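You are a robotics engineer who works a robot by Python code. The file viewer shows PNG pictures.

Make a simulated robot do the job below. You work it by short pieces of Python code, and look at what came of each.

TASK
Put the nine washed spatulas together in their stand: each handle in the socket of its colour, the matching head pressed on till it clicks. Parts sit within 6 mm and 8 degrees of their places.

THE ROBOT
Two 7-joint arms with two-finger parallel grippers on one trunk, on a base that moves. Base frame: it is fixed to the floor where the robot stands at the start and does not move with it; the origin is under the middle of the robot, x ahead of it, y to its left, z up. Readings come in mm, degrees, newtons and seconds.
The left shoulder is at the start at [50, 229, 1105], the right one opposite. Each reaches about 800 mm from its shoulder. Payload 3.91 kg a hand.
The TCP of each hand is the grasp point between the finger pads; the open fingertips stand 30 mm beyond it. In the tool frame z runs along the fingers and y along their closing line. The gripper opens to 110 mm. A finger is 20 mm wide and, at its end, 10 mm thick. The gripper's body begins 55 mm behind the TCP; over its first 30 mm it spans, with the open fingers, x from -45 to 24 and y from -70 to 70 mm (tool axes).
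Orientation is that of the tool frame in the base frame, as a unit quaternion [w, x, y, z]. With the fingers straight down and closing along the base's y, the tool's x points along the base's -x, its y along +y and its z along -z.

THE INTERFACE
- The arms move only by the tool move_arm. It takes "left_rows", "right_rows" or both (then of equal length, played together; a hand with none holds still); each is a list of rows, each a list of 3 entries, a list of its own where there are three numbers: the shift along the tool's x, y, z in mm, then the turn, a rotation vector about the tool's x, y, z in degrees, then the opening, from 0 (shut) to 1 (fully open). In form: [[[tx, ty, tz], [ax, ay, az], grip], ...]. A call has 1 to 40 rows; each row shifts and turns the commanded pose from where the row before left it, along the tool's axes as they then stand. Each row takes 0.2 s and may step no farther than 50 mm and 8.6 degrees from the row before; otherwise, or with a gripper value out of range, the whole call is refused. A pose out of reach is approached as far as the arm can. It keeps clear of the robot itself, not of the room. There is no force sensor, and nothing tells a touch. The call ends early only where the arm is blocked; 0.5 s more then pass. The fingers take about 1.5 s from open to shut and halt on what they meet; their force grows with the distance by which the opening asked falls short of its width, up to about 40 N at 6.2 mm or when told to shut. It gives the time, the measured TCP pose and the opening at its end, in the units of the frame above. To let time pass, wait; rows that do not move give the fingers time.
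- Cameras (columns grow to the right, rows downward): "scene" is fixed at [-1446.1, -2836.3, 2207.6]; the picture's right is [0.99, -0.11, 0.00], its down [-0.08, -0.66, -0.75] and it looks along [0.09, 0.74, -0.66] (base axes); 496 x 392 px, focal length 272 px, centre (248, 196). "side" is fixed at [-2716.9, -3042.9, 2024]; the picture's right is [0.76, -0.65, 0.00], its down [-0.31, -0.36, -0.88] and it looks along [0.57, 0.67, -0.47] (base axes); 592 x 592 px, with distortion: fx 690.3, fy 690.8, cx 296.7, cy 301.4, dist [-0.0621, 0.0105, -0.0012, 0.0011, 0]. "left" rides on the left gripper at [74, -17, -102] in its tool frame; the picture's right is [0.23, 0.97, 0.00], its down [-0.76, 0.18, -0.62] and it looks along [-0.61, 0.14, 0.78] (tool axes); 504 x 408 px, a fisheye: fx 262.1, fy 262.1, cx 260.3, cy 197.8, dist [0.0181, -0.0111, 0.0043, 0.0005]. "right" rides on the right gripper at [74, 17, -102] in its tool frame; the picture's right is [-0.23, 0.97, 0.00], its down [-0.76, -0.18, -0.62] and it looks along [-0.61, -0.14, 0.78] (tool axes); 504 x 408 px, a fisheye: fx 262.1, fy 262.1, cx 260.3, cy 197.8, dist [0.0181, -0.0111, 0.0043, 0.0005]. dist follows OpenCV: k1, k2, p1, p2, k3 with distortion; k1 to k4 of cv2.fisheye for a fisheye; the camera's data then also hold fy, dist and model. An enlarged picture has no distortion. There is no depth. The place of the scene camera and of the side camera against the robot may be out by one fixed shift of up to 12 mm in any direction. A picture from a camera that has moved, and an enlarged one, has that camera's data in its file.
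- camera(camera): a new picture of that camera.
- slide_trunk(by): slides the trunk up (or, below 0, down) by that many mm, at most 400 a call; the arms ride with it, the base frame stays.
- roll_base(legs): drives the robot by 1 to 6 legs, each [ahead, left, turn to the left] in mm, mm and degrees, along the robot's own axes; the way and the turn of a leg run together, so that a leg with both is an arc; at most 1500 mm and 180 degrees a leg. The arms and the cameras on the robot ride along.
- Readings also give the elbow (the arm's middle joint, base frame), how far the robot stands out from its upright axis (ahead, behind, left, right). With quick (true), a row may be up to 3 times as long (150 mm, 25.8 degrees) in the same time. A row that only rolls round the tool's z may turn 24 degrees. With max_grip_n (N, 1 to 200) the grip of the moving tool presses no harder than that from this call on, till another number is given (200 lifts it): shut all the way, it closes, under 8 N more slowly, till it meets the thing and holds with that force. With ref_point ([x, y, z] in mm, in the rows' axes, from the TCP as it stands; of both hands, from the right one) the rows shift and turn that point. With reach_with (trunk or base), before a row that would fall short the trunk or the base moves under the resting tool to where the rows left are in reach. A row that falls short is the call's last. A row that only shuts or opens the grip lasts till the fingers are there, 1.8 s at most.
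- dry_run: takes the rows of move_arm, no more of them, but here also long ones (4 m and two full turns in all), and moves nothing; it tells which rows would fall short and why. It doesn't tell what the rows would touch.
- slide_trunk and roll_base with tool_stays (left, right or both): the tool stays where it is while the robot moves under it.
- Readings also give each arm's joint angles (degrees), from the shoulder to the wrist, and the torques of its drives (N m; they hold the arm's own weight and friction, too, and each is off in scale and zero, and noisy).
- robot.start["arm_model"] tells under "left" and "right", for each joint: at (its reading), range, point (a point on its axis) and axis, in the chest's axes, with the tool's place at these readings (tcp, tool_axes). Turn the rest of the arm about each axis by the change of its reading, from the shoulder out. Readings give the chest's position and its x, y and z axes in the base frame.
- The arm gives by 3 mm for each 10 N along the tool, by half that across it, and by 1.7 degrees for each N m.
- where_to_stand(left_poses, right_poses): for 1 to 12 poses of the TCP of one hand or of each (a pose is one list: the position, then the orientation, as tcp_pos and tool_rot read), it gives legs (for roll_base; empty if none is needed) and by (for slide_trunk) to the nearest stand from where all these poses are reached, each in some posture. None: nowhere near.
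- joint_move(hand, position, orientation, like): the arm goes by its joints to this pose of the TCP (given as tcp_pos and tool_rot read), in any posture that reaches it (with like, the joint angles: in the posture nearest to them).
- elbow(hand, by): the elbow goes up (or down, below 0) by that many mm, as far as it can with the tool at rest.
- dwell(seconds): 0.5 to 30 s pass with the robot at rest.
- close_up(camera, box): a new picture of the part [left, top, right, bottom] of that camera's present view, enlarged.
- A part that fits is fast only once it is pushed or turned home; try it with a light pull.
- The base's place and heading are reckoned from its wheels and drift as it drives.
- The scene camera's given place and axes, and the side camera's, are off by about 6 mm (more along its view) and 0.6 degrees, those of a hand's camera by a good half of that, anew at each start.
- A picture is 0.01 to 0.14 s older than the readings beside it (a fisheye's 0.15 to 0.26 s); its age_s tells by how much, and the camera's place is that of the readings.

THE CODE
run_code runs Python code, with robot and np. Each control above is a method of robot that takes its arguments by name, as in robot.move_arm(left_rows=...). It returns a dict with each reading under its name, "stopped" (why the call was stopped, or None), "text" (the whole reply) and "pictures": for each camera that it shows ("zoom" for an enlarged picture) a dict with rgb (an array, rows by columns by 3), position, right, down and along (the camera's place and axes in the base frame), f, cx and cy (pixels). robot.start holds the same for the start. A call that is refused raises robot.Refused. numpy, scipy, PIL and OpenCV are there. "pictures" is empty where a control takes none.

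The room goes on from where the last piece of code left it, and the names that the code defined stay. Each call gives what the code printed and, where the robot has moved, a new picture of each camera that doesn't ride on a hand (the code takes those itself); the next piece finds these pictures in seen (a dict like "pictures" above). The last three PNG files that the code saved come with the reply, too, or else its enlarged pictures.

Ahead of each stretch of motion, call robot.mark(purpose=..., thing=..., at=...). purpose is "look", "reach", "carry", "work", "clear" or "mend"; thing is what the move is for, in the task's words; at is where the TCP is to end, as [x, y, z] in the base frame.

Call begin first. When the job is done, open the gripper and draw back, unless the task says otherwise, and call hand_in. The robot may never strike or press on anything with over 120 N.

Request:
begin()

```text
The code runs in /workdir/runs/start0.
time: 0.0
left_tcp_pos: [350.2, -38.0, 1153.0]
left_tool_rot: [-0.001, 0.0, 1.0, 0.0]
left_gripper_width: 109.9
left_joint angles: [111.8, 5.3, -70.1, 88.0, -67.5, 111.1, -89.2]
left_joint torques: [10.9, 1.44, 5.19, -2.19, 0.05, 0.03, 0.05]
left_elbow: [334.8, 237.8, 1225.5]
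right_tcp_pos: [292.6, -411.2, 1184.9]
right_tool_rot: [0.0, 0.0, 1.0, 0.0]
right_gripper_width: 110.2
right_joint angles: [14.5, 118.3, 16.7, 104.6, 127.3, -110.8, 22.2]
right_joint torques: [4.82, 8.48, 3.55, -3.22, 0.03, -0.03, -0.01]
right_elbow: [30.3, -500.2, 1257.6]
trunk travel left (down, up): [-325.0, 178.0]
robot x, y, heading: [0.7, 0.9, 0.2]
stands out: [407.0, 295.0, 300.0, 570.0]
chest position: [-0.2, -0.7, 1105.1]
chest axes: [[1.0, 0.0, 0.0], [0.0, 1.0, 0.0], [0.0, 0.0, 1.0]]
at 0 s; pictures: scene, side
```

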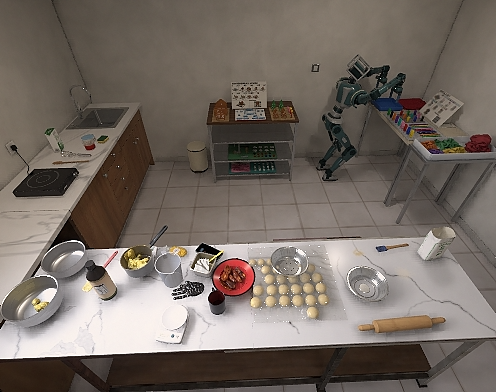

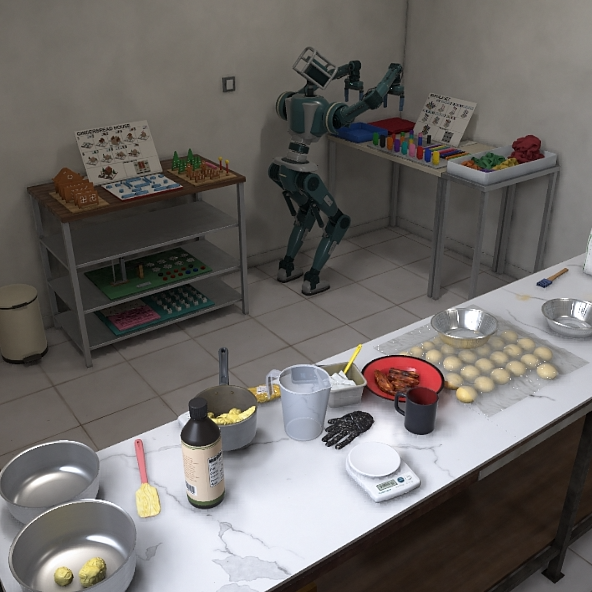

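```python
from PIL import Image
import cv2
def save(p,name,s=1):
    im=Image.fromarray(np.asarray(p['rgb']).astype('uint8'))
    if s!=1: im=im.resize((int(im.width*s),int(im.height*s)),Image.LANCZOS)
    im.save(name)
print(robot.start.keys())
print(robot.start['arm_model'])
r=robot.close_up(camera='side',box=[350,80,490,190]); save(r['pictures']['zoom'],'a.png')
print({k:v for k,v in r['pictures']['zoom'].items() if k!='rgb'})
r=robot.camera(camera='left'); save(r['pictures']['left'],'l.png',2); L0=r['pictures']['left']
print({k:v for k,v in L0.items() if k!='rgb'})
r=robot.camera(camera='right'); save(r['pictures']['right'],'r.png',2);R0=r['pictures']['right']
print({k:v for k,v in R0.items() if k!='rgb'})
```

```text
dict_keys(['stopped', 'text', 'time', 'left_tcp_pos', 'left_tool_rot', 'left_gripper_width', 'left_joint angles', 'left_joint torques', 'left_elbow', 'right_tcp_pos', 'right_tool_rot', 'right_gripper_width', 'right_joint angles', 'right_joint torques', 'right_elbow', 'trunk travel left (down, up)', 'robot x, y, heading', 'stands out', 'chest position', 'chest axes', 'pictures', 'arm_model'])
{'left': {'at': [111.76, 5.32, -70.12, 88.02, -67.5, 111.14, -89.18], 'range': [[-66.0, 170.0], [-23.0, 147.0], [-147.0, 147.0], [2.0, 144.0], [-164.0, 164.0], [-115.0, 115.0], [-172.0, 172.0]], 'point': [[50.0, 164.6, 0.0], [50.0, 229.0, 0.0], [136.0, 237.6, 34.3], [335.8, 239.0, 121.4], [353.0, 152.0, 163.2], [350.3, -38.3, 236.8], [350.3, -38.3, 181.8]], 'axis': [[0.0, -1.0, 0.0], [-0.3708, 0.0, 0.9287], [-0.9247, -0.0927, -0.3692], [0.378, -0.3386, -0.8617], [0.0131, 0.9326, -0.3607], [0.9999, -0.0141, -0.0001], [0.0001, 0.0001, 1.0]], 'slides': [False, False, False, False, False, False, False], 'tcp': [350.3, -38.3, 46.8], 'tool_axes': [[-1.0, -0.0001, 0.0001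], [-0.0001, 1.0, -0.0001], [-0.0001, -0.0001, -1.0]]}, 'right': {'at': [14.51, 118.29, 16.73, 104.55, 127.25, -110.76, 22.17], 'range': [[-66.0, 170.0], [-23.0, 147.0], [-147.0, 147.0], [2.0, 144.0], [-164.0, 164.0], [-115.0, 115.0], [-172.0, 172.0]], 'point': [[50.0, -164.6, 0.0], [50.0, -229.0, 0.0], [39.0, -310.9, 42.7], [30.5, -499.3, 151.9], [115.6, -481.7, 197.3], [292.2, -409.6, 269.6], [292.2, -409.6, 214.6]], 'axis': [[0.0, -1.0, 0.0], [-0.9681, 0.0, -0.2506], [-0.1188, -0.8806, 0.4588], [-0.4901, 0.4538, 0.7442], [0.8657, 0.3533, 0.3546], [0.3779, -0.9259, 0.0], [0.0001, 0.0, -1.0]], 'slides': [False, False, False, False, False, False, False], 'tcp': [292.2, -409.6, 79.6], 'tool_axes': [[-1.0, -0.0005, -0.0001], [-0.0005, 1.0, 0.0], [0.0001, 0.0, -1.0]]}}
{'position': array([-2716.9, -3042.9,  2024. ]), 'right': array([ 0.7584, -0.6518,  0.    ]), 'down': array([-0.307 , -0.3573, -0.8821]), 'along': array([ 0.5749,  0.669 , -0.4711]), 'f': 2882.9, 'cx': -222.7, 'cy': 994.9, 'age_s': 0.033}
{'position': array([ 276.2,  -56.4, 1253.6]), 'right': array([-2.268e-01,  9.739e-01, -1.000e-04]), 'down': array([0.7619, 0.1775, 0.6228]), 'along': array([ 0.6065,  0.1413, -0.7824]), 'f': 262.1, 'cx': 260.3, 'cy': 197.8, 'fy': 262.1, 'dist': array([ 0.0181, -0.0111,  0.0043,  0.0005]), 'model': 'fisheye', 'age_s': 0.186}
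{'position': array([ 218.2, -391.1, 1287.3]), 'right': array([2.253e-01, 9.743e-01, 6.000e-04]), 'down': array([ 0.7628, -0.1768,  0.6221]), 'along': array([ 0.6062, -0.1397, -0.7829]), 'f': 262.1, 'cx': 260.3, 'cy': 197.8, 'fy': 262.1, 'dist': array([ 0.0181, -0.0111,  0.0043,  0.0005]), 'model': 'fisheye', 'age_s': 0.16}
at 0 s; pictures: a.png, l.png, r.png
```

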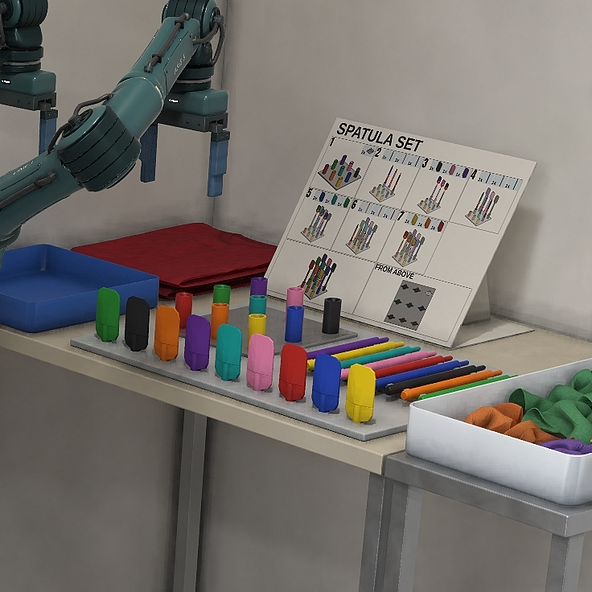

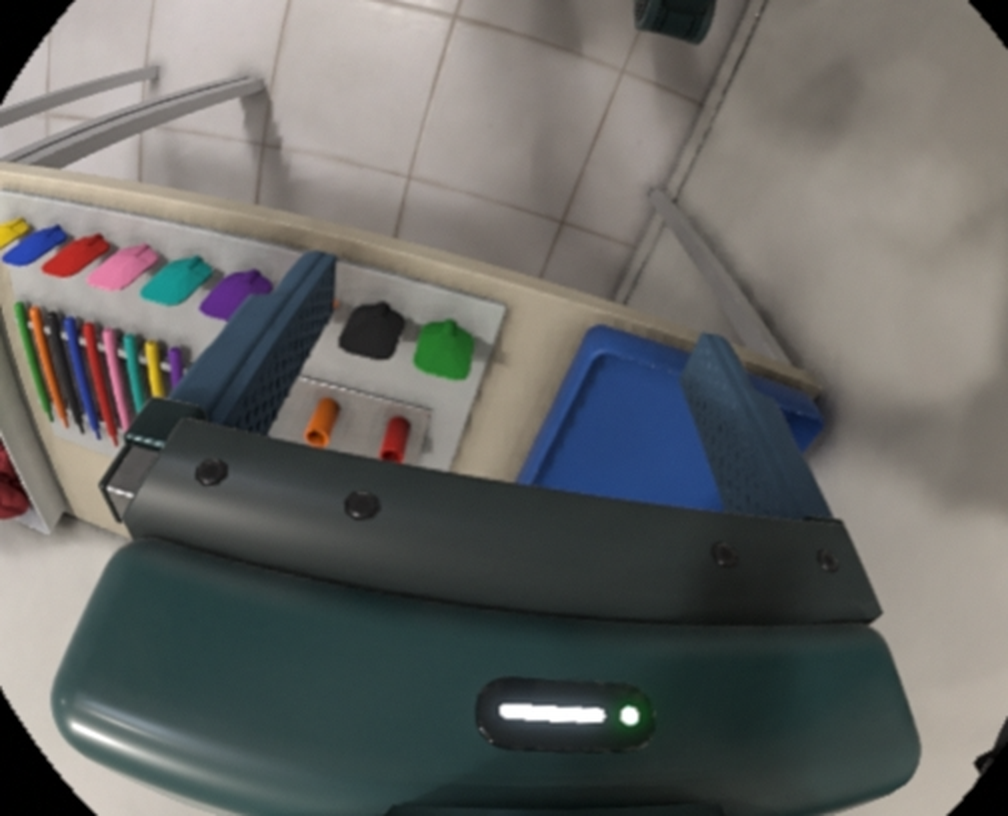

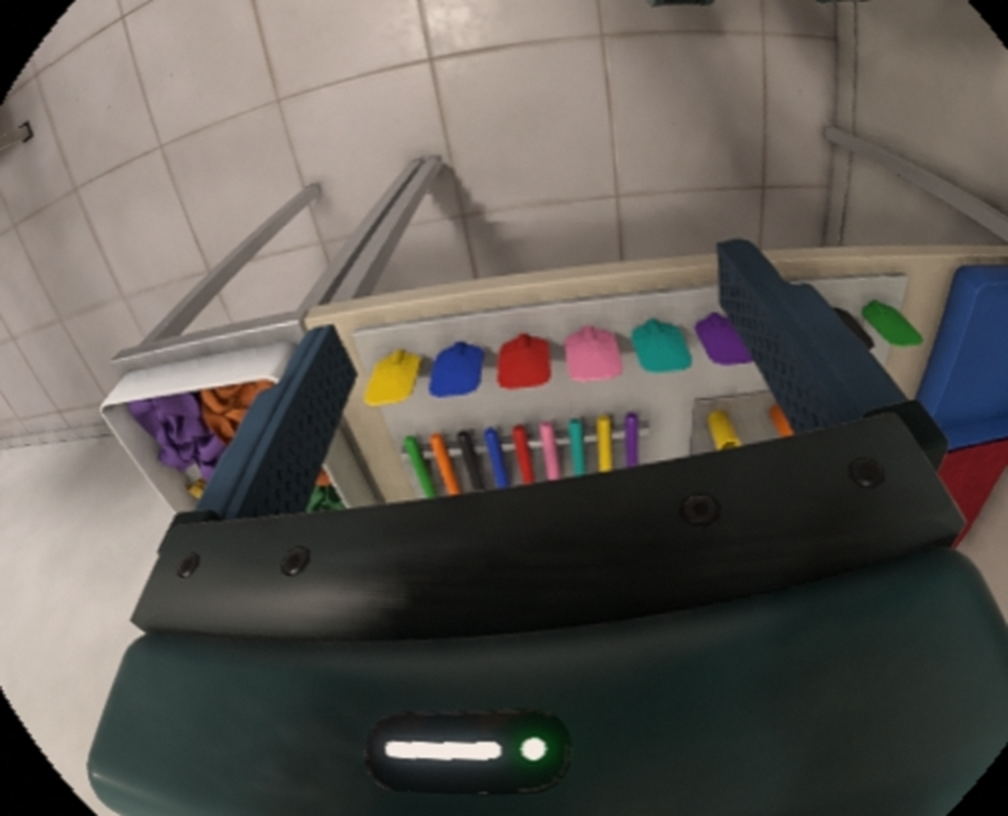

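```python
r=robot.close_up(camera='side',box=[410,90,480,160]); save(r['pictures']['zoom'],'a.png',2)
r=robot.close_up(camera='side',box=[362,122,432,192]); save(r['pictures']['zoom'],'b.png',2); Zs1=r['pictures']['zoom']
r=robot.close_up(camera='side',box=[405,122,475,192]); save(r['pictures']['zoom'],'c.png',2); Zs2=r['pictures']['zoom']
```

```text
at 0 s; pictures: a.png, b.png, c.png
```

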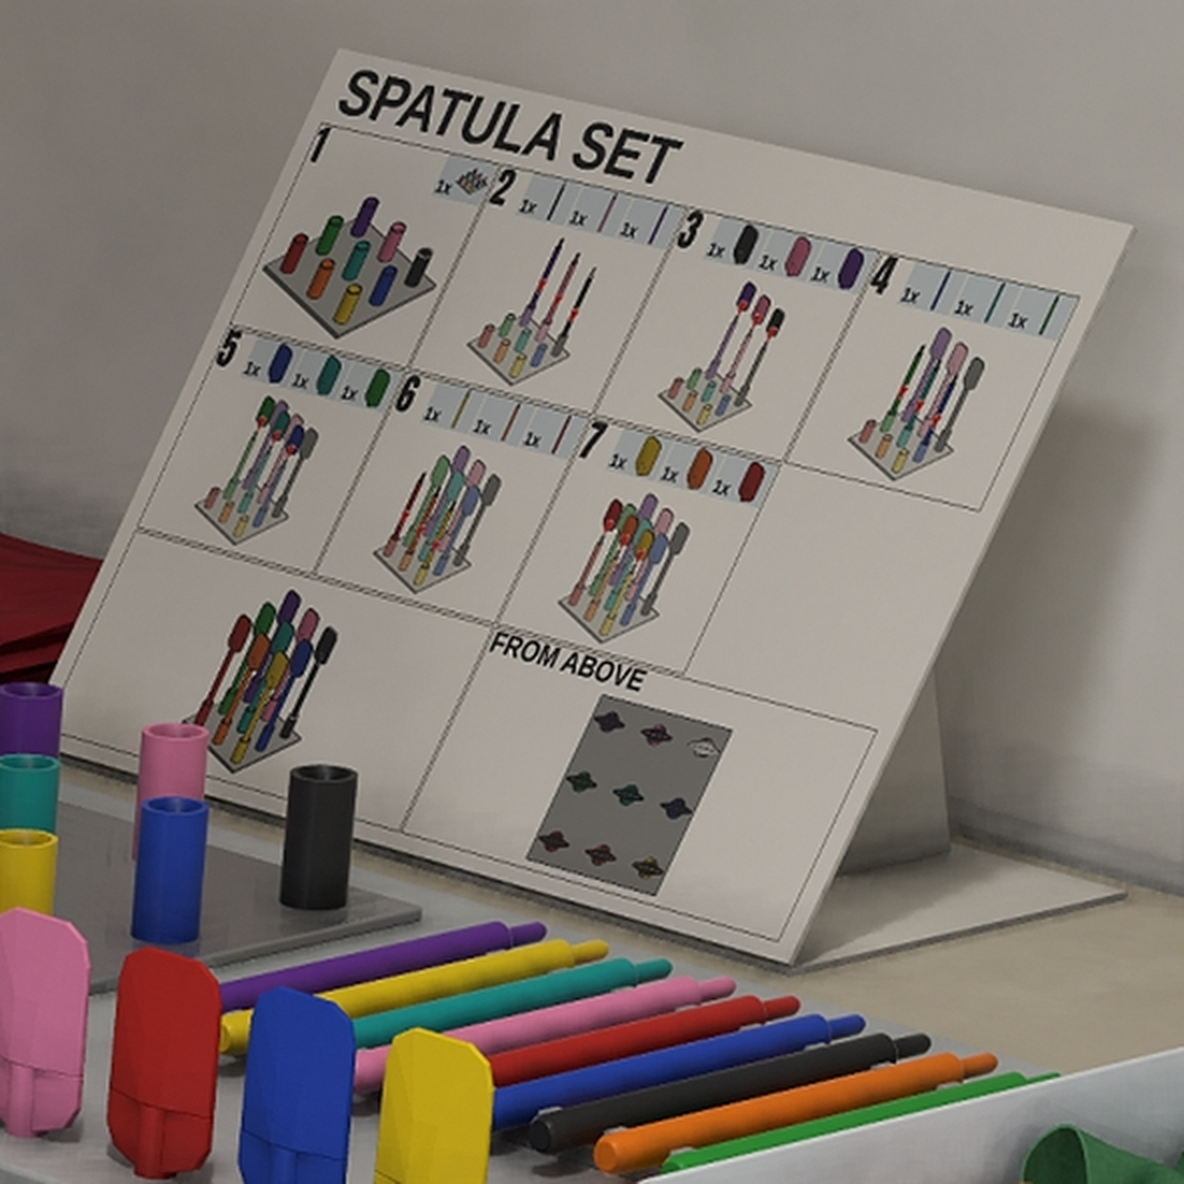

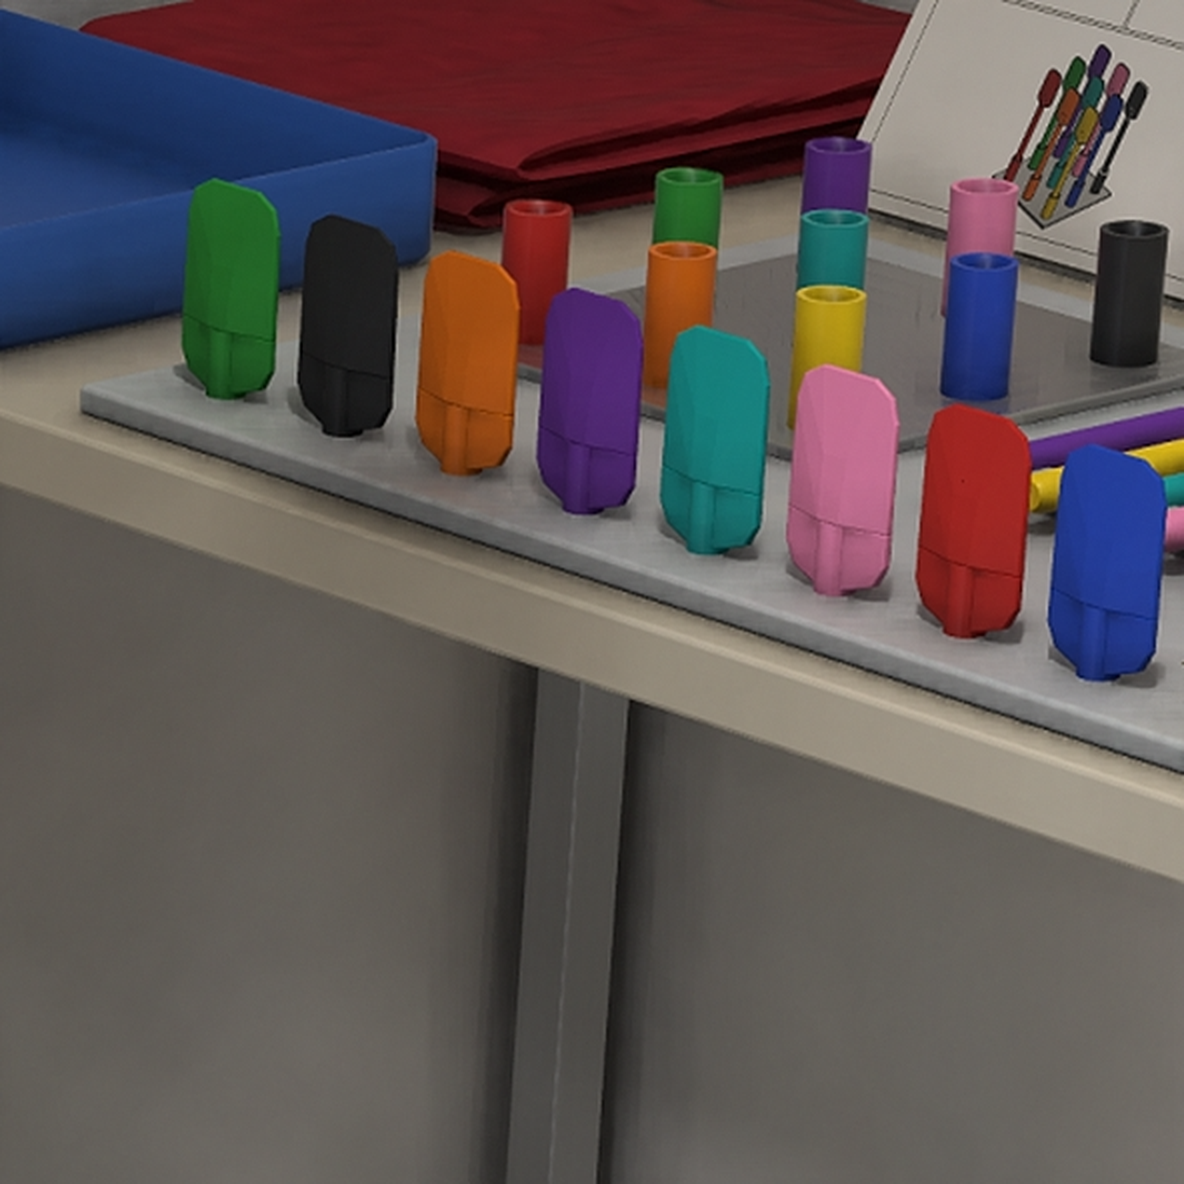

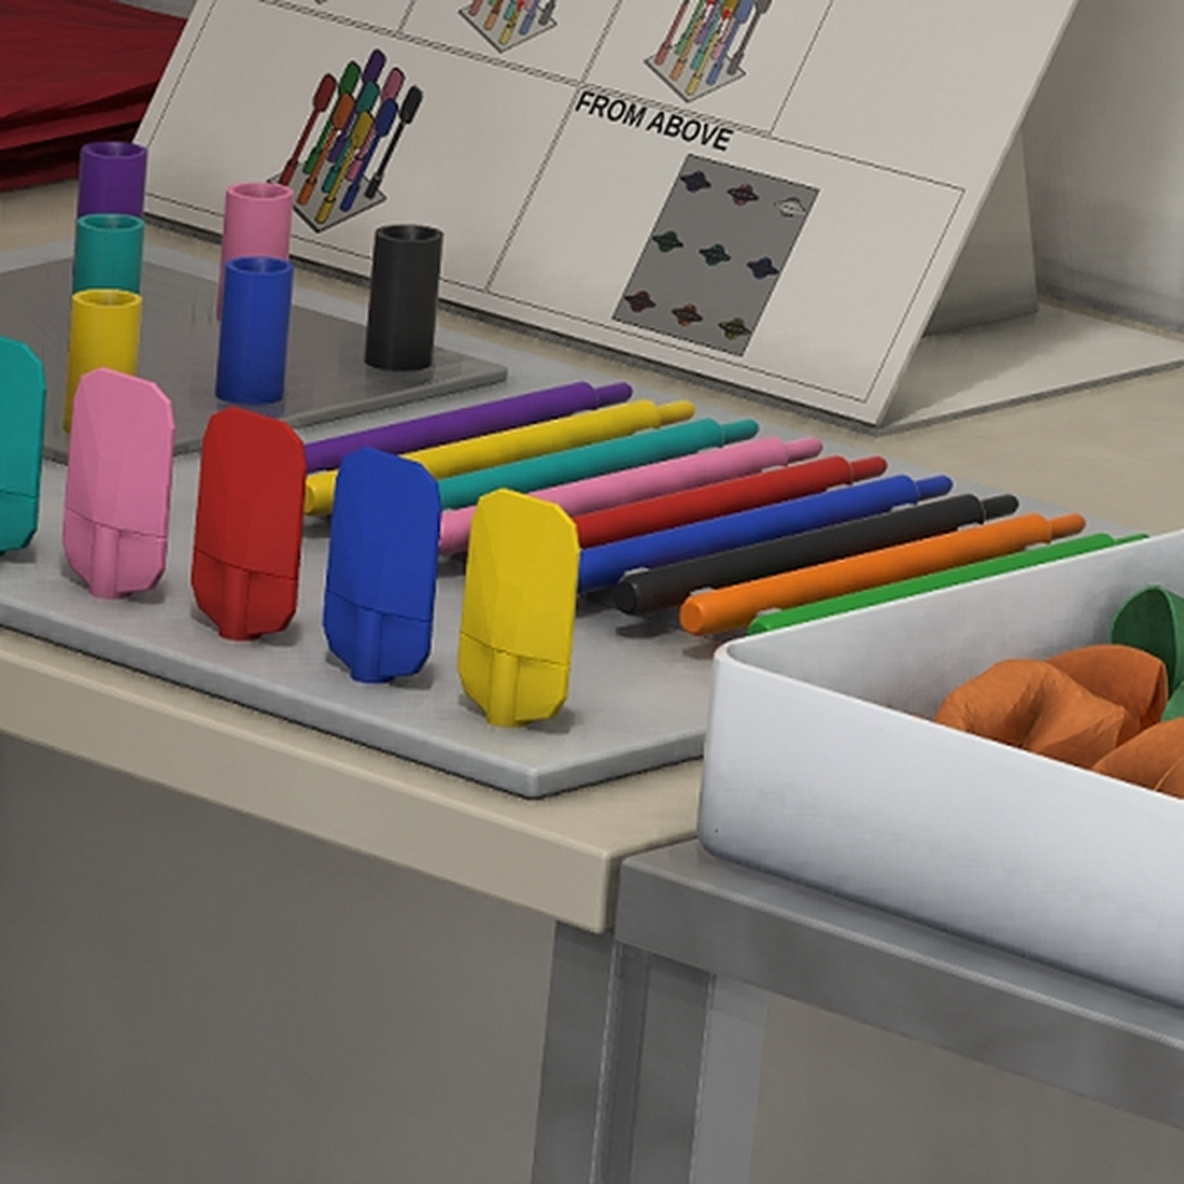

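```python
r=robot.close_up(camera='scene',box=[375,80,458,146]); save(r['pictures']['zoom'],'a.png',2); Zc=r['pictures']['zoom']
r=robot.close_up(camera='right',box=[170,130,370,260]); save(r['pictures']['zoom'],'b.png',2); Zr1=r['pictures']['zoom']
print({k:v for k,v in Zr1.items() if k!='rgb'},Zr1['rgb'].shape)
r=robot.close_up(camera='left',box=[130,130,260,240]); save(r['pictures']['zoom'],'c.png',2); Zl1=r['pictures']['zoom']
print({k:v for k,v in Zl1.items() if k!='rgb'},Zl1['rgb'].shape)
```

```text
{'position': array([ 218.2, -391.1, 1287.3]), 'right': array([2.253e-01, 9.743e-01, 6.000e-04]), 'down': array([ 0.7628, -0.1768,  0.6221]), 'along': array([ 0.6062, -0.1397, -0.7829]), 'f': 614.3, 'cx': 224.9, 'cy': 259.2, 'age_s': 0.16} (504, 504, 3)
{'position': array([ 276.2,  -56.4, 1253.6]), 'right': array([-2.268e-01,  9.739e-01, -1.000e-04]), 'down': array([0.7619, 0.1775, 0.6228]), 'along': array([ 0.6065,  0.1413, -0.7824]), 'f': 912.5, 'cx': 504.7, 'cy': 302.5, 'age_s': 0.186} (504, 504, 3)
at 0 s; pictures: a.png, b.png, c.png
```

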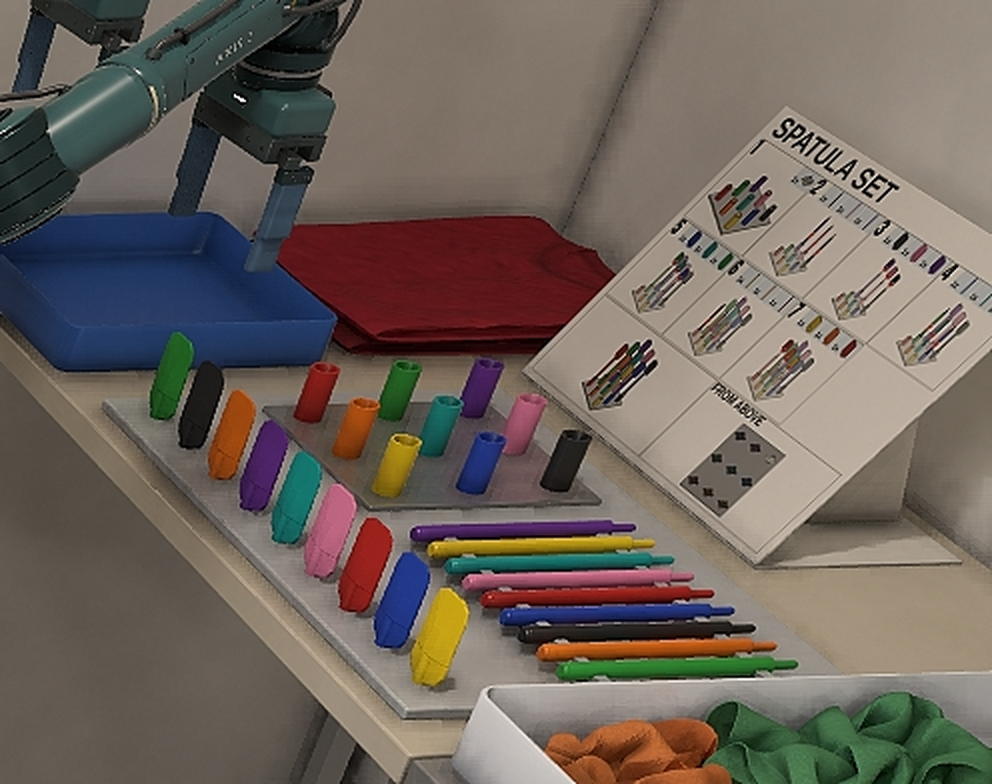

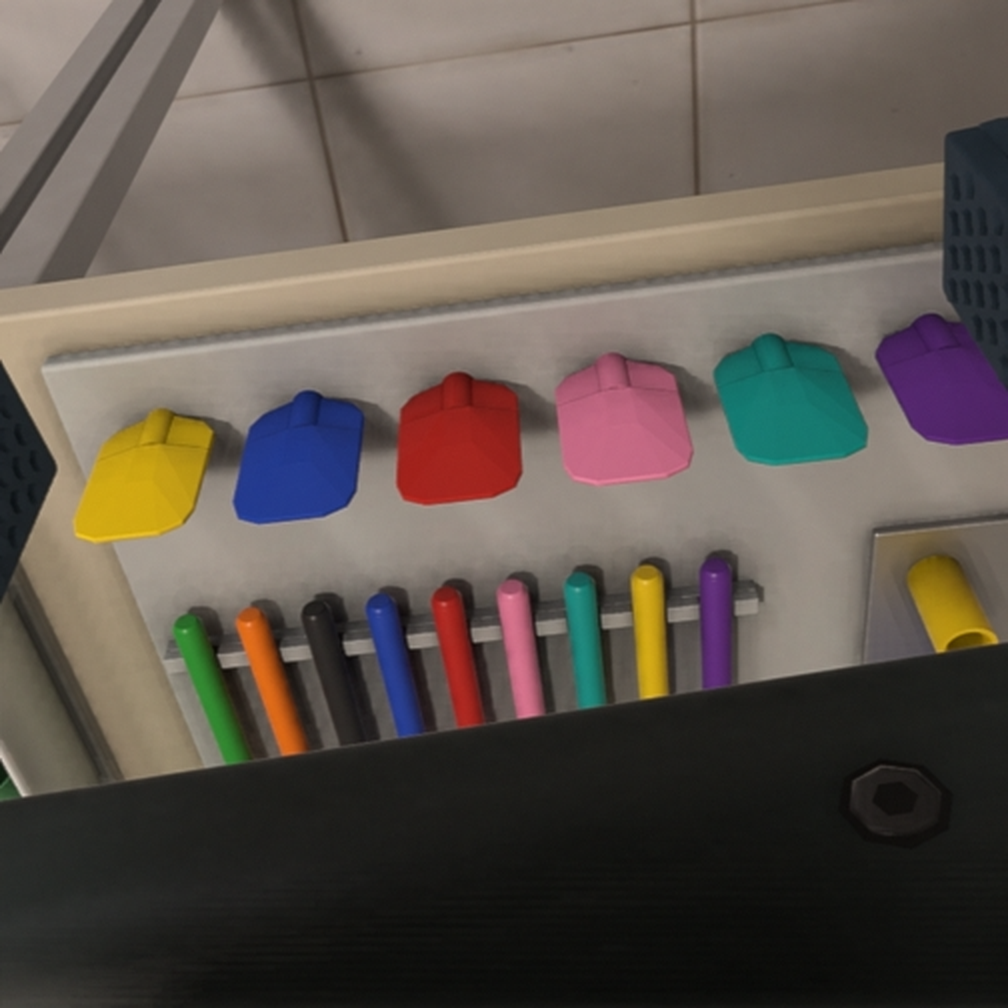

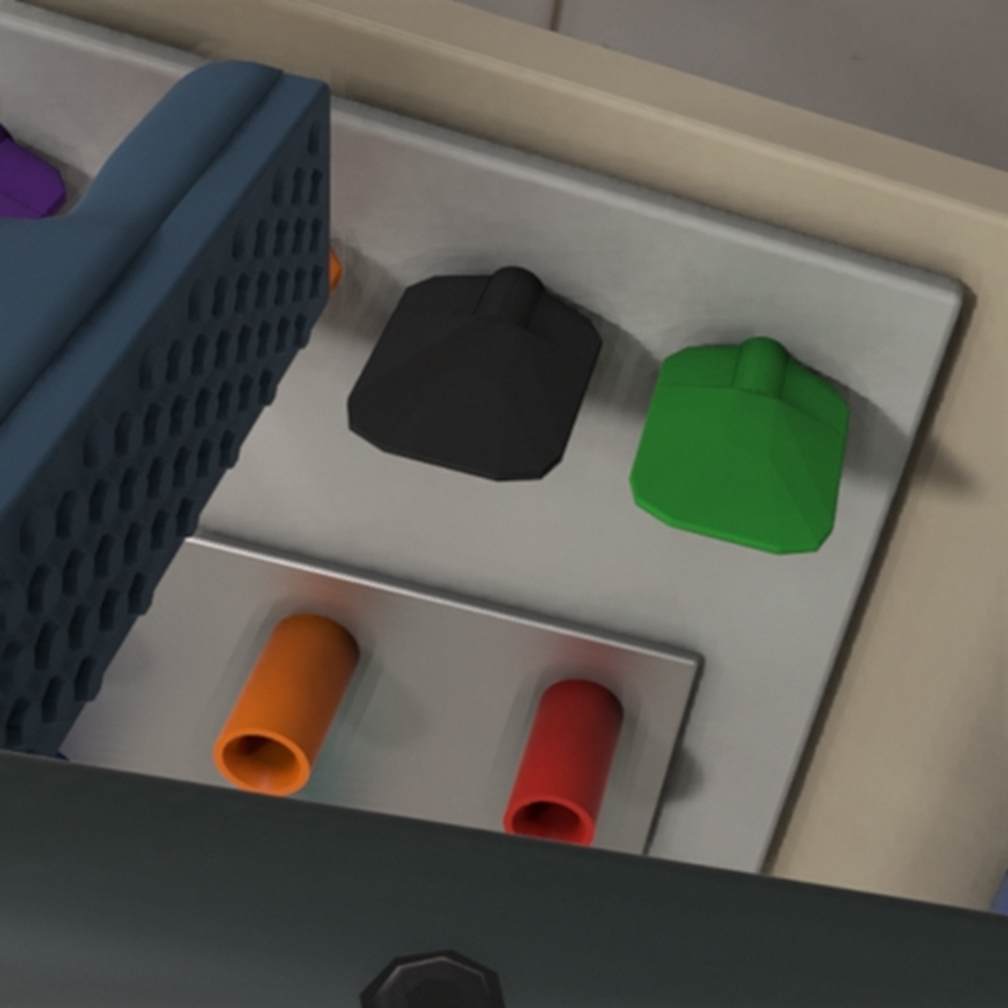

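```python
from scipy.spatial.transform import Rotation as Rot
from scipy.optimize import least_squares
np.set_printoptions(precision=2,suppress=True,linewidth=150)
def ray(p,u,v,s=1):
    u=(u+0.5)/s-0.5; v=(v+0.5)/s-0.5
    x=(u-p['cx'])/p['f']; y=(v-p['cy'])/p.get('fy',p['f'])
    if p.get('model')=='fisheye':
        q=cv2.fisheye.undistortPoints(np.array([[[x,y]]],float),np.eye(3),np.array(p['dist'],float))[0,0]; x,y=q
    elif 'dist' in p:
        q=cv2.undistortPoints(np.array([[[x,y]]],float),np.eye(3),np.array(p['dist'],float))[0,0]; x,y=q
    d=x*np.array(p['right'])+y*np.array(p['down'])+np.array(p['along'])
    return np.array(p['position'],float),d/np.linalg.norm(d)
def proj(p,X,s=1):
    X=np.atleast_2d(np.array(X,float))-np.array(p['position'])
    c=X@np.array([p['right'],p['down'],p['along']]).T
    x=c[:,0]/c[:,2]; y=c[:,1]/c[:,2]
    if p.get('model')=='fisheye':
        rr=np.hypot(c[:,0],c[:,1]); th=np.arctan2(rr,c[:,2]); k=p['dist']
        td=th*(1+k[0]*th**2+k[1]*th**4+k[2]*th**6+k[3]*th**8)
        x=td*c[:,0]/np.maximum(rr,1e-9); y=td*c[:,1]/np.maximum(rr,1e-9)
    elif 'dist' in p:
        k1,k2,p1,p2,k3=p['dist']; r2=x*x+y*y; f=1+k1*r2+k2*r2**2+k3*r2**3
        x,y=x*f+2*p1*x*y+p2*(r2+2*x*x), y*f+p1*(r2+2*y*y)+2*p2*x*y
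    u=x*p['f']+p['cx']; v=y*p.get('fy',p['f'])+p['cy']
    return (np.stack([u,v],1)+0.5)*s-0.5
def tri(rays):
    A=np.zeros((3,3));b=np.zeros(3)
    for o,d in rays:
        M=np.eye(3)-np.outer(d,d);A+=M;b+=M@o
    X=np.linalg.solve(A,b)
    return X,[round(float(np.linalg.norm(np.cross(X-o,d))),1) for o,d in rays]
def onz(r,z):
    o,d=r; return o+d*(z-o[2])/d[2]
s1=dict(red=(537,207),green=(689,175),purple=(838,145),orange=(682,250),teal=(833,218),pink=(984,186),yellow=(831,294),blue=(984,261),black=(1133,228))
sc=dict(red=(325,367),green=(407,364),purple=(489,362),orange=(364,402),teal=(448,400),pink=(532,398),yellow=(405,438),blue=(490,436),black=(576,434))
for c in s1: print(c,*tri([ray(Zs1,*s1[c],2),ray(Zc,*sc[c],2)]))
print('orange',*tri([ray(Zs1,*s1['orange'],2),ray(Zc,*sc['orange'],2),ray(Zl1,262,762,2)]))
print('red',*tri([ray(Zs1,*s1['red'],2),ray(Zc,*sc['red'],2),ray(Zl1,549,823,2)]))
print('yellow',*tri([ray(Zs1,*s1['yellow'],2),ray(Zc,*sc['yellow'],2),ray(Zr1,968,645,2)]))
print('tray corner L',*tri([ray(Zs1,82,388,2),ray(Zc,103,401,2),ray(Zl1,962,287,2),ray(R0,905,275,2)]))
print('tray corner R',*tri([ray(Zs2,535,770,2),ray(Zc,403,710,2),ray(Zr1,45,364,2)]))
print('green head top',*tri([ray(Zs1,236,186,2),ray(Zc,183,336,2),ray(Zl1,727,540,2)]))
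print('yellow head top',*tri([ray(Zs2,528,495,2),ray(Zc,453,592,2),ray(Zr1,126,538,2)]))
print('pink head top',*tri([ray(Zs2,125,372,2),ray(Zc,344,488,2),ray(Zr1,632,481,2)]))
print('orange handle butt',*tri([ray(Zs2,690,616,2),ray(Zc,540,653,2),ray(Zr1,250,612,2)]))
print('orange handle tip',*tri([ray(Zs2,1083,521,2),ray(Zc,776,646,2)]))
print('purple handle tip',*tri([ray(Zs2,631,390,2),ray(Zc,635,527,2)]))
```

```text
red [ 618.07 -117.48  891.18] [1.8, 1.8]
green [ 696.84 -123.76  892.18] [1.1, 1.1]
purple [ 776.41 -129.49  892.16] [0.6, 0.6]
orange [ 612.3  -195.5   891.59] [1.3, 1.3]
teal [ 693.49 -199.43  890.92] [1.2, 1.2]
pink [ 772.35 -206.57  891.66] [0.8, 0.8]
yellow [ 607.62 -272.62  891.78] [0.7, 0.7]
blue [ 685.88 -279.57  892.42] [0.4, 0.4]
black [ 767.65 -283.4   891.77] [0.4, 0.4]
orange [ 640.85 -172.25  885.95] [3.1, 11.8, 14.8]
red [645.67 -95.13 886.24] [3.4, 12.0, 15.4]
yellow [ 637.11 -249.    884.27] [2.1, 10.8, 12.8]
tray corner L [496.4   -6.88 820.23] [6.3, 17.4, 14.4, 8.2]
tray corner R [ 441.03 -620.25  825.05] [1.6, 10.2, 10.4]
green head top [518.63 -57.21 907.06] [3.9, 15.0, 18.5]
yellow head top [ 475.87 -578.34  909.78] [2.4, 10.6, 12.8]
pink head top [ 493.17 -381.82  907.85] [2.5, 11.7, 13.9]
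orange handle butt [ 582.93 -573.32  843.97] [2.0, 8.6, 10.4]
orange handle tip [ 765.49 -604.09  850.19] [0.1, 0.1]
purple handle tip [ 776.21 -388.6   851.5 ] [0.2, 0.2]
at 0 s; pictures: none, as the robot has not moved
```

```python
r=robot.close_up(camera='left',box=[0,100,130,230]); save(r['pictures']['zoom'],'a.png',2); Zl2=r['pictures']['zoom']
print({k:v for k,v in Zl2.items() if k!='rgb'},Zl2['rgb'].shape)
r=robot.close_up(camera='scene',box=[300,50,470,200]); save(r['pictures']['zoom'],'b.png',2); Zc2=r['pictures']['zoom']
r=robot.close_up(camera='side',box=[250,40,520,310]); save(r['pictures']['zoom'],'c.png',2); Zs3=r['pictures']['zoom']
```

```text
{'position': array([ 276.2,  -56.4, 1253.6]), 'right': array([-0.23,  0.97, -0.  ]), 'down': array([0.76, 0.18, 0.62]), 'along': array([ 0.61,  0.14, -0.78]), 'f': 467.1, 'cx': 757.4, 'cy': 350.5, 'age_s': 0.186} (504, 504, 3)
at 0 s; pictures: a.png, b.png, c.png
```

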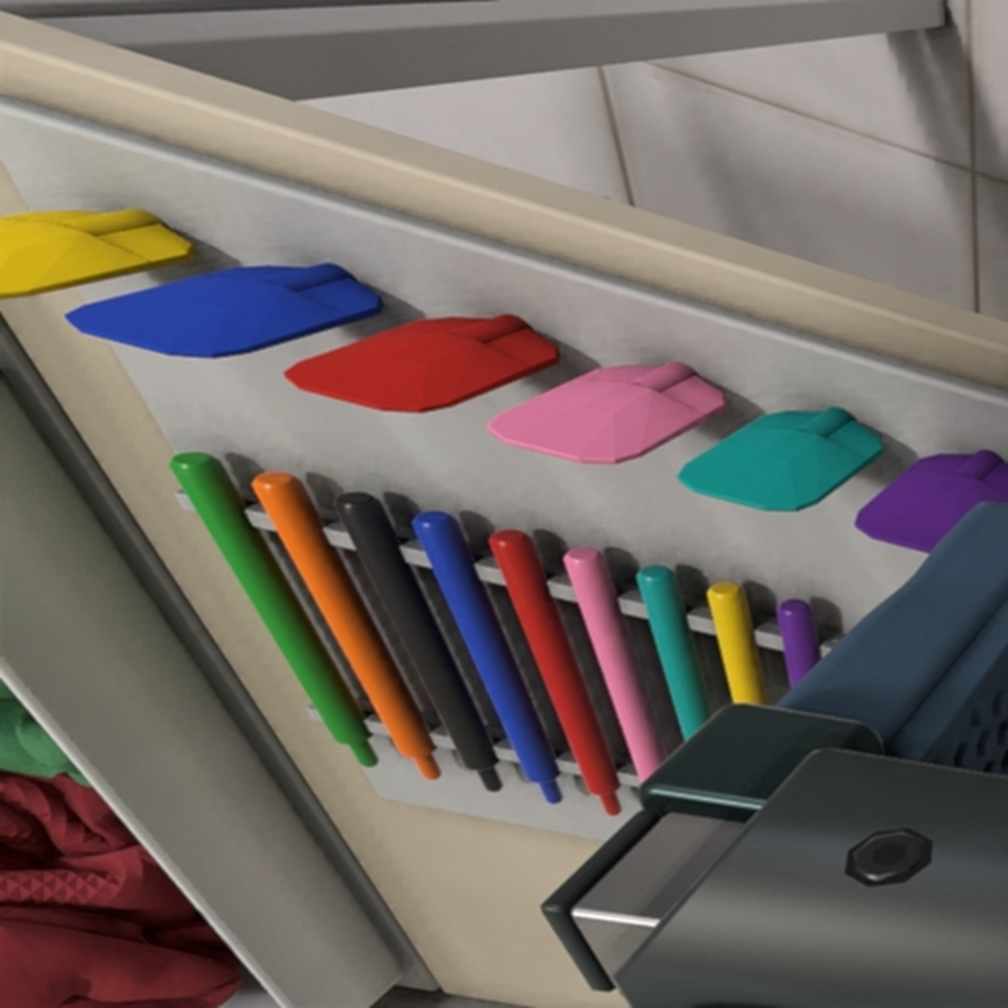

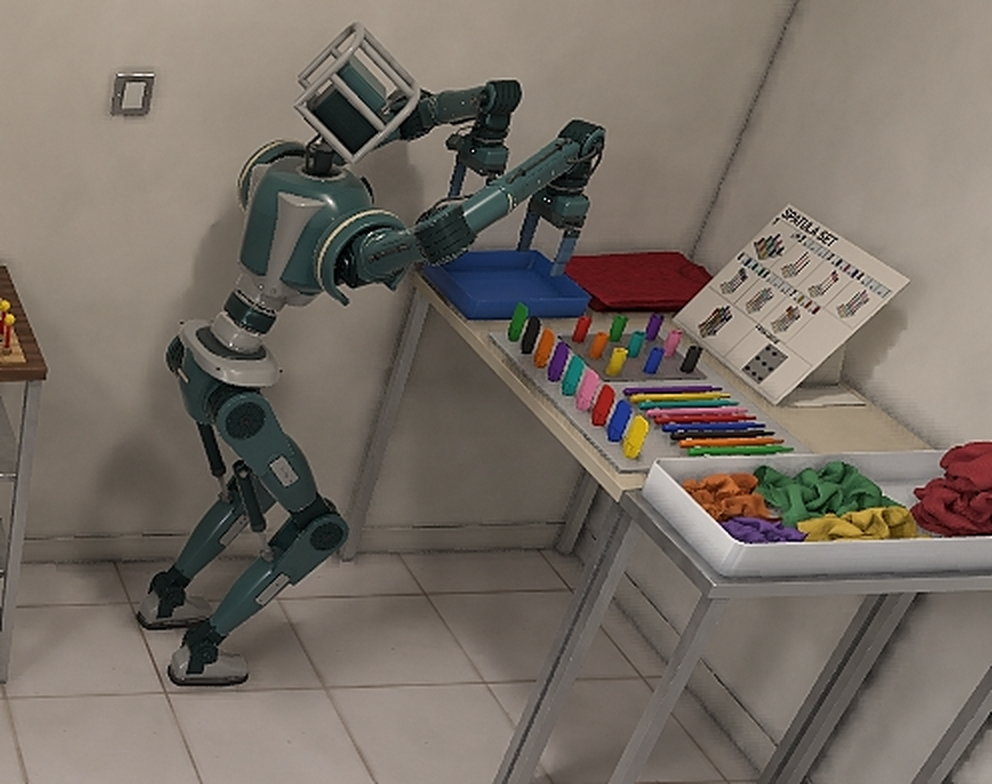

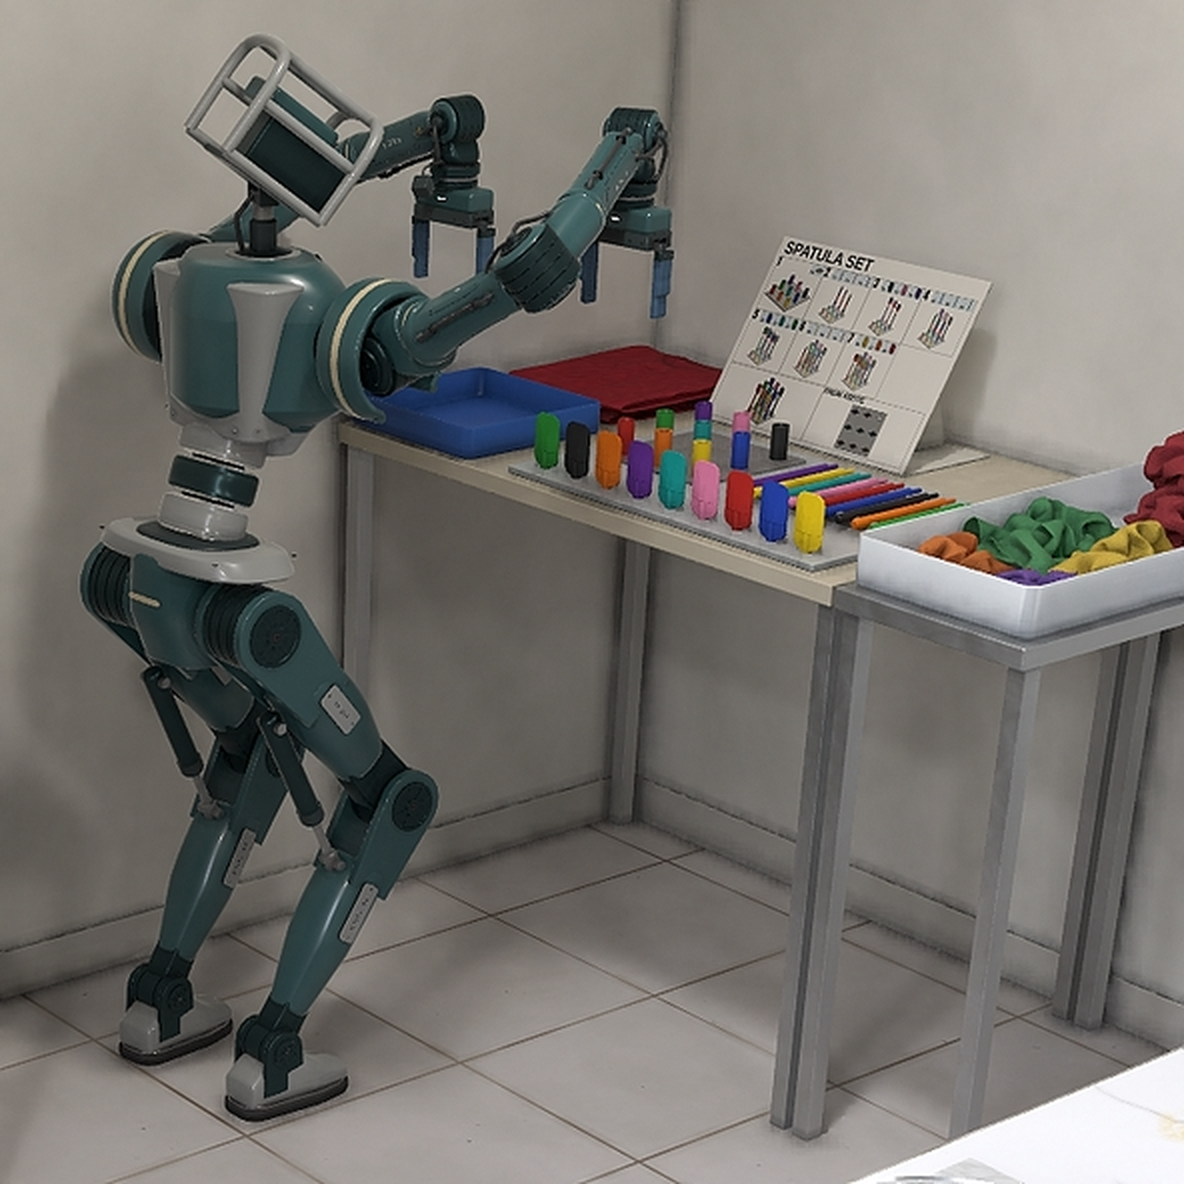

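```python
def adj(p,e):
    q=dict(p); R=Rot.from_rotvec(np.radians(e[3:6])).as_matrix()
    q['position']=np.array(p['position'])+e[:3]
    for k in('right','down','along'): q[k]=R@np.array(p[k])
    return q
obs=[]
def ob(n,cam,p,u,v,w=1): obs.append((n,cam,p,u,v,w))
for c in s1: ob('s_'+c,0,Zs1,*s1[c]); ob('s_'+c,1,Zc,*sc[c])
ob('s_orange',2,Zl1,262,762);ob('s_red',2,Zl1,549,823);ob('s_yellow',3,Zr1,968,645)
ob('tL',0,Zs1,82,388);ob('tL',1,Zc,103,401);ob('tL',2,Zl1,962,287);ob('tL',3,R0,905,275)
ob('tR',0,Zs2,535,770);ob('tR',1,Zc,403,710);ob('tR',3,Zr1,45,364)
ob('tRB',2,Zl2,378,797)
obs.pop()
ob('ht_green',0,Zs1,236,186);ob('ht_green',1,Zc,183,336);ob('ht_green',2,Zl1,727,540)
ob('ht_yellow',0,Zs2,528,495);ob('ht_yellow',1,Zc,453,592);ob('ht_yellow',3,Zr1,126,538)
ob('ht_pink',0,Zs2,125,372);ob('ht_pink',1,Zc,344,488);ob('ht_pink',3,Zr1,632,481);ob('ht_pink',2,Zl2,543,454)
ob('ht_teal',0,Zs1,720,332);ob('ht_teal',3,Zr1,808,461);ob('ht_teal',2,Zl2,729,503)
ob('ht_red',0,Zs2,256,413);ob('ht_red',3,Zr1,459,501);ob('ht_red',2,Zl2,341,402)
order=['green','orange','black','blue','red','pink','teal','yellow','purple']
bl=[(190,461),(273,481),(357,500),(432,520),(509,539),(582,556),(654,574),(724,591),(794,607)]
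br=[(187,622),(251,615),(316,608),(380,601),(446,593),(512,586),(579,579),(646,572),(715,565)]
for c,a,b in zip(order,bl,br): ob('b_'+c,2,Zl2,*a,0.5); ob('b_'+c,3,Zr1,*b,0.5)
ob('b_orange',0,Zs2,690,616);ob('b_black',0,Zs2,624,596)
for c,a in dict(green=(369,765),orange=(432,777),black=(493,789),blue=(553,801),red=(613,813)).items(): ob('t_'+c,2,Zl2,*a)
for c,a in dict(orange=(1085,521),black=(1018,502),blue=(952,483),red=(886,464),pink=(822,446),teal=(758,427),yellow=(694,409),purple=(632,390)).items(): ob('t_'+c,0,Zs2,*a)
for c,a in dict(green=(799,664),orange=(777,646),black=(756,628),blue=(735,611),red=(715,593),pink=(695,576),teal=(675,560),yellow=(656,543),purple=(636,527)).items(): ob('t_'+c,1,Zc,*a)
ob('stFL',2,Zl1,700,657);ob('stFL',1,Zc,263,407)
ob('stFR',3,Zr1,875,531);ob('stFR',1,Zc,373,505)
names=sorted(set(o[0] for o in obs))
X0=np.array([tri([ray(o[2],o[3],o[4],2) for o in obs if o[0]==n])[0] for n in names])
def res(x):
    E=x[:24].reshape(4,6);X=x[24:].reshape(-1,3);r=[]
    for n,c,p,u,v,w in obs:
        r+=list((proj(adj(p,E[c]),X[names.index(n)],2)[0]-[u,v])/2*w)
    r+=list((E/np.array([[10,10,10,.5,.5,.5]]*2+[[2,2,2,.25,.25,.25]]*2)).ravel())
    return np.array(r)
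sol=least_squares(res,np.r_[np.zeros(24),X0.ravel()])
E0=sol.x[:24].reshape(4,6);M0=dict(zip(names,sol.x[24:].reshape(-1,3)))
print(E0,np.sqrt(np.mean(sol.fun**2)))
for n in names: print(n,M0[n])
Zs3a=adj(Zs3,E0[0]);Zc2a=adj(Zc2,E0[1])
for n,a,b in [('table FR',(832,590),(621,489)),('table FL',(340,424),(415,268)),('sheet TL',(785,236),(790,205)),('sheet TR',(992,281),(909,278)),('sheet BR',(903,473),(781,402)),('bin corner',(858,535),(655,459))]:
    print(n,*tri([ray(Zs3a,*a,2),ray(Zc2a,*b,2)]))
```

```text
[[-1.22  1.83  2.67  0.43  0.26 -0.4 ]
 [14.03 -6.95  1.47  0.83  0.75 -0.63]
 [-1.11  0.68  0.11 -0.16 -0.23  0.06]
 [ 0.6  -0.48 -0.27 -0.1  -0.28 -0.32]] 0.4530973541313998
b_black [ 600.22 -549.43  847.21]
b_blue [ 602.48 -517.5   849.16]
b_green [ 594.54 -613.54  848.43]
b_orange [ 596.82 -581.66  847.57]
b_pink [ 607.04 -453.42  850.02]
b_purple [ 614.98 -357.92  850.83]
b_red [ 605.08 -485.31  849.25]
b_teal [ 609.62 -421.54  850.57]
b_yellow [ 612.29 -390.03  850.82]
ht_green [536.14 -63.11 914.23]
ht_pink [ 508.52 -388.96  913.2 ]
ht_red [ 503.07 -454.94  912.61]
ht_teal [ 513.93 -323.73  913.44]
ht_yellow [ 489.84 -587.3   913.09]
s_black [ 813.58 -271.68  888.61]
s_blue [ 732.04 -266.4   889.43]
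s_green [ 747.15 -106.25  889.81]
s_orange [ 660.89 -178.27  889.4 ]
s_pink [ 820.39 -192.69  888.84]
s_purple [ 826.93 -113.41  889.23]
s_red [666.54 -99.6  889.81]
s_teal [ 741.52 -184.07  888.54]
s_yellow [ 657.63 -254.04  887.47]
stFL [641.96 -67.05 836.34]
stFR [ 626.77 -280.68  835.11]
tL [503.94 -16.74 832.71]
tR [ 452.52 -628.24  830.45]
t_black [ 802.39 -570.84  847.2 ]
t_blue [ 805.05 -539.16  847.26]
t_green [ 797.42 -634.49  846.95]
t_orange [ 799.87 -602.5   847.08]
t_pink [ 813.66 -473.23  846.26]
t_purple [ 819.17 -379.81  847.81]
t_red [ 808.11 -506.9   847.33]
t_teal [ 814.95 -442.54  846.95]
t_yellow [ 819.95 -408.71  846.15]
table FR [ 429.81 -678.24  814.11] [2.3, 2.3]
table FL [523.53 371.02 822.85] [3.3, 3.3]
sheet TL [1108.65  -20.29 1083.3 ] [2.8, 2.8]
sheet TR [1050.25 -447.09 1091.45] [1.5, 1.5]
sheet BR [ 949.72 -399.2   817.16] [0.4, 0.4]
bin corner [ 463.45 -688.28  882.44] [0.3, 0.3]
at 0 s; pictures: none, as the robot has not moved
```

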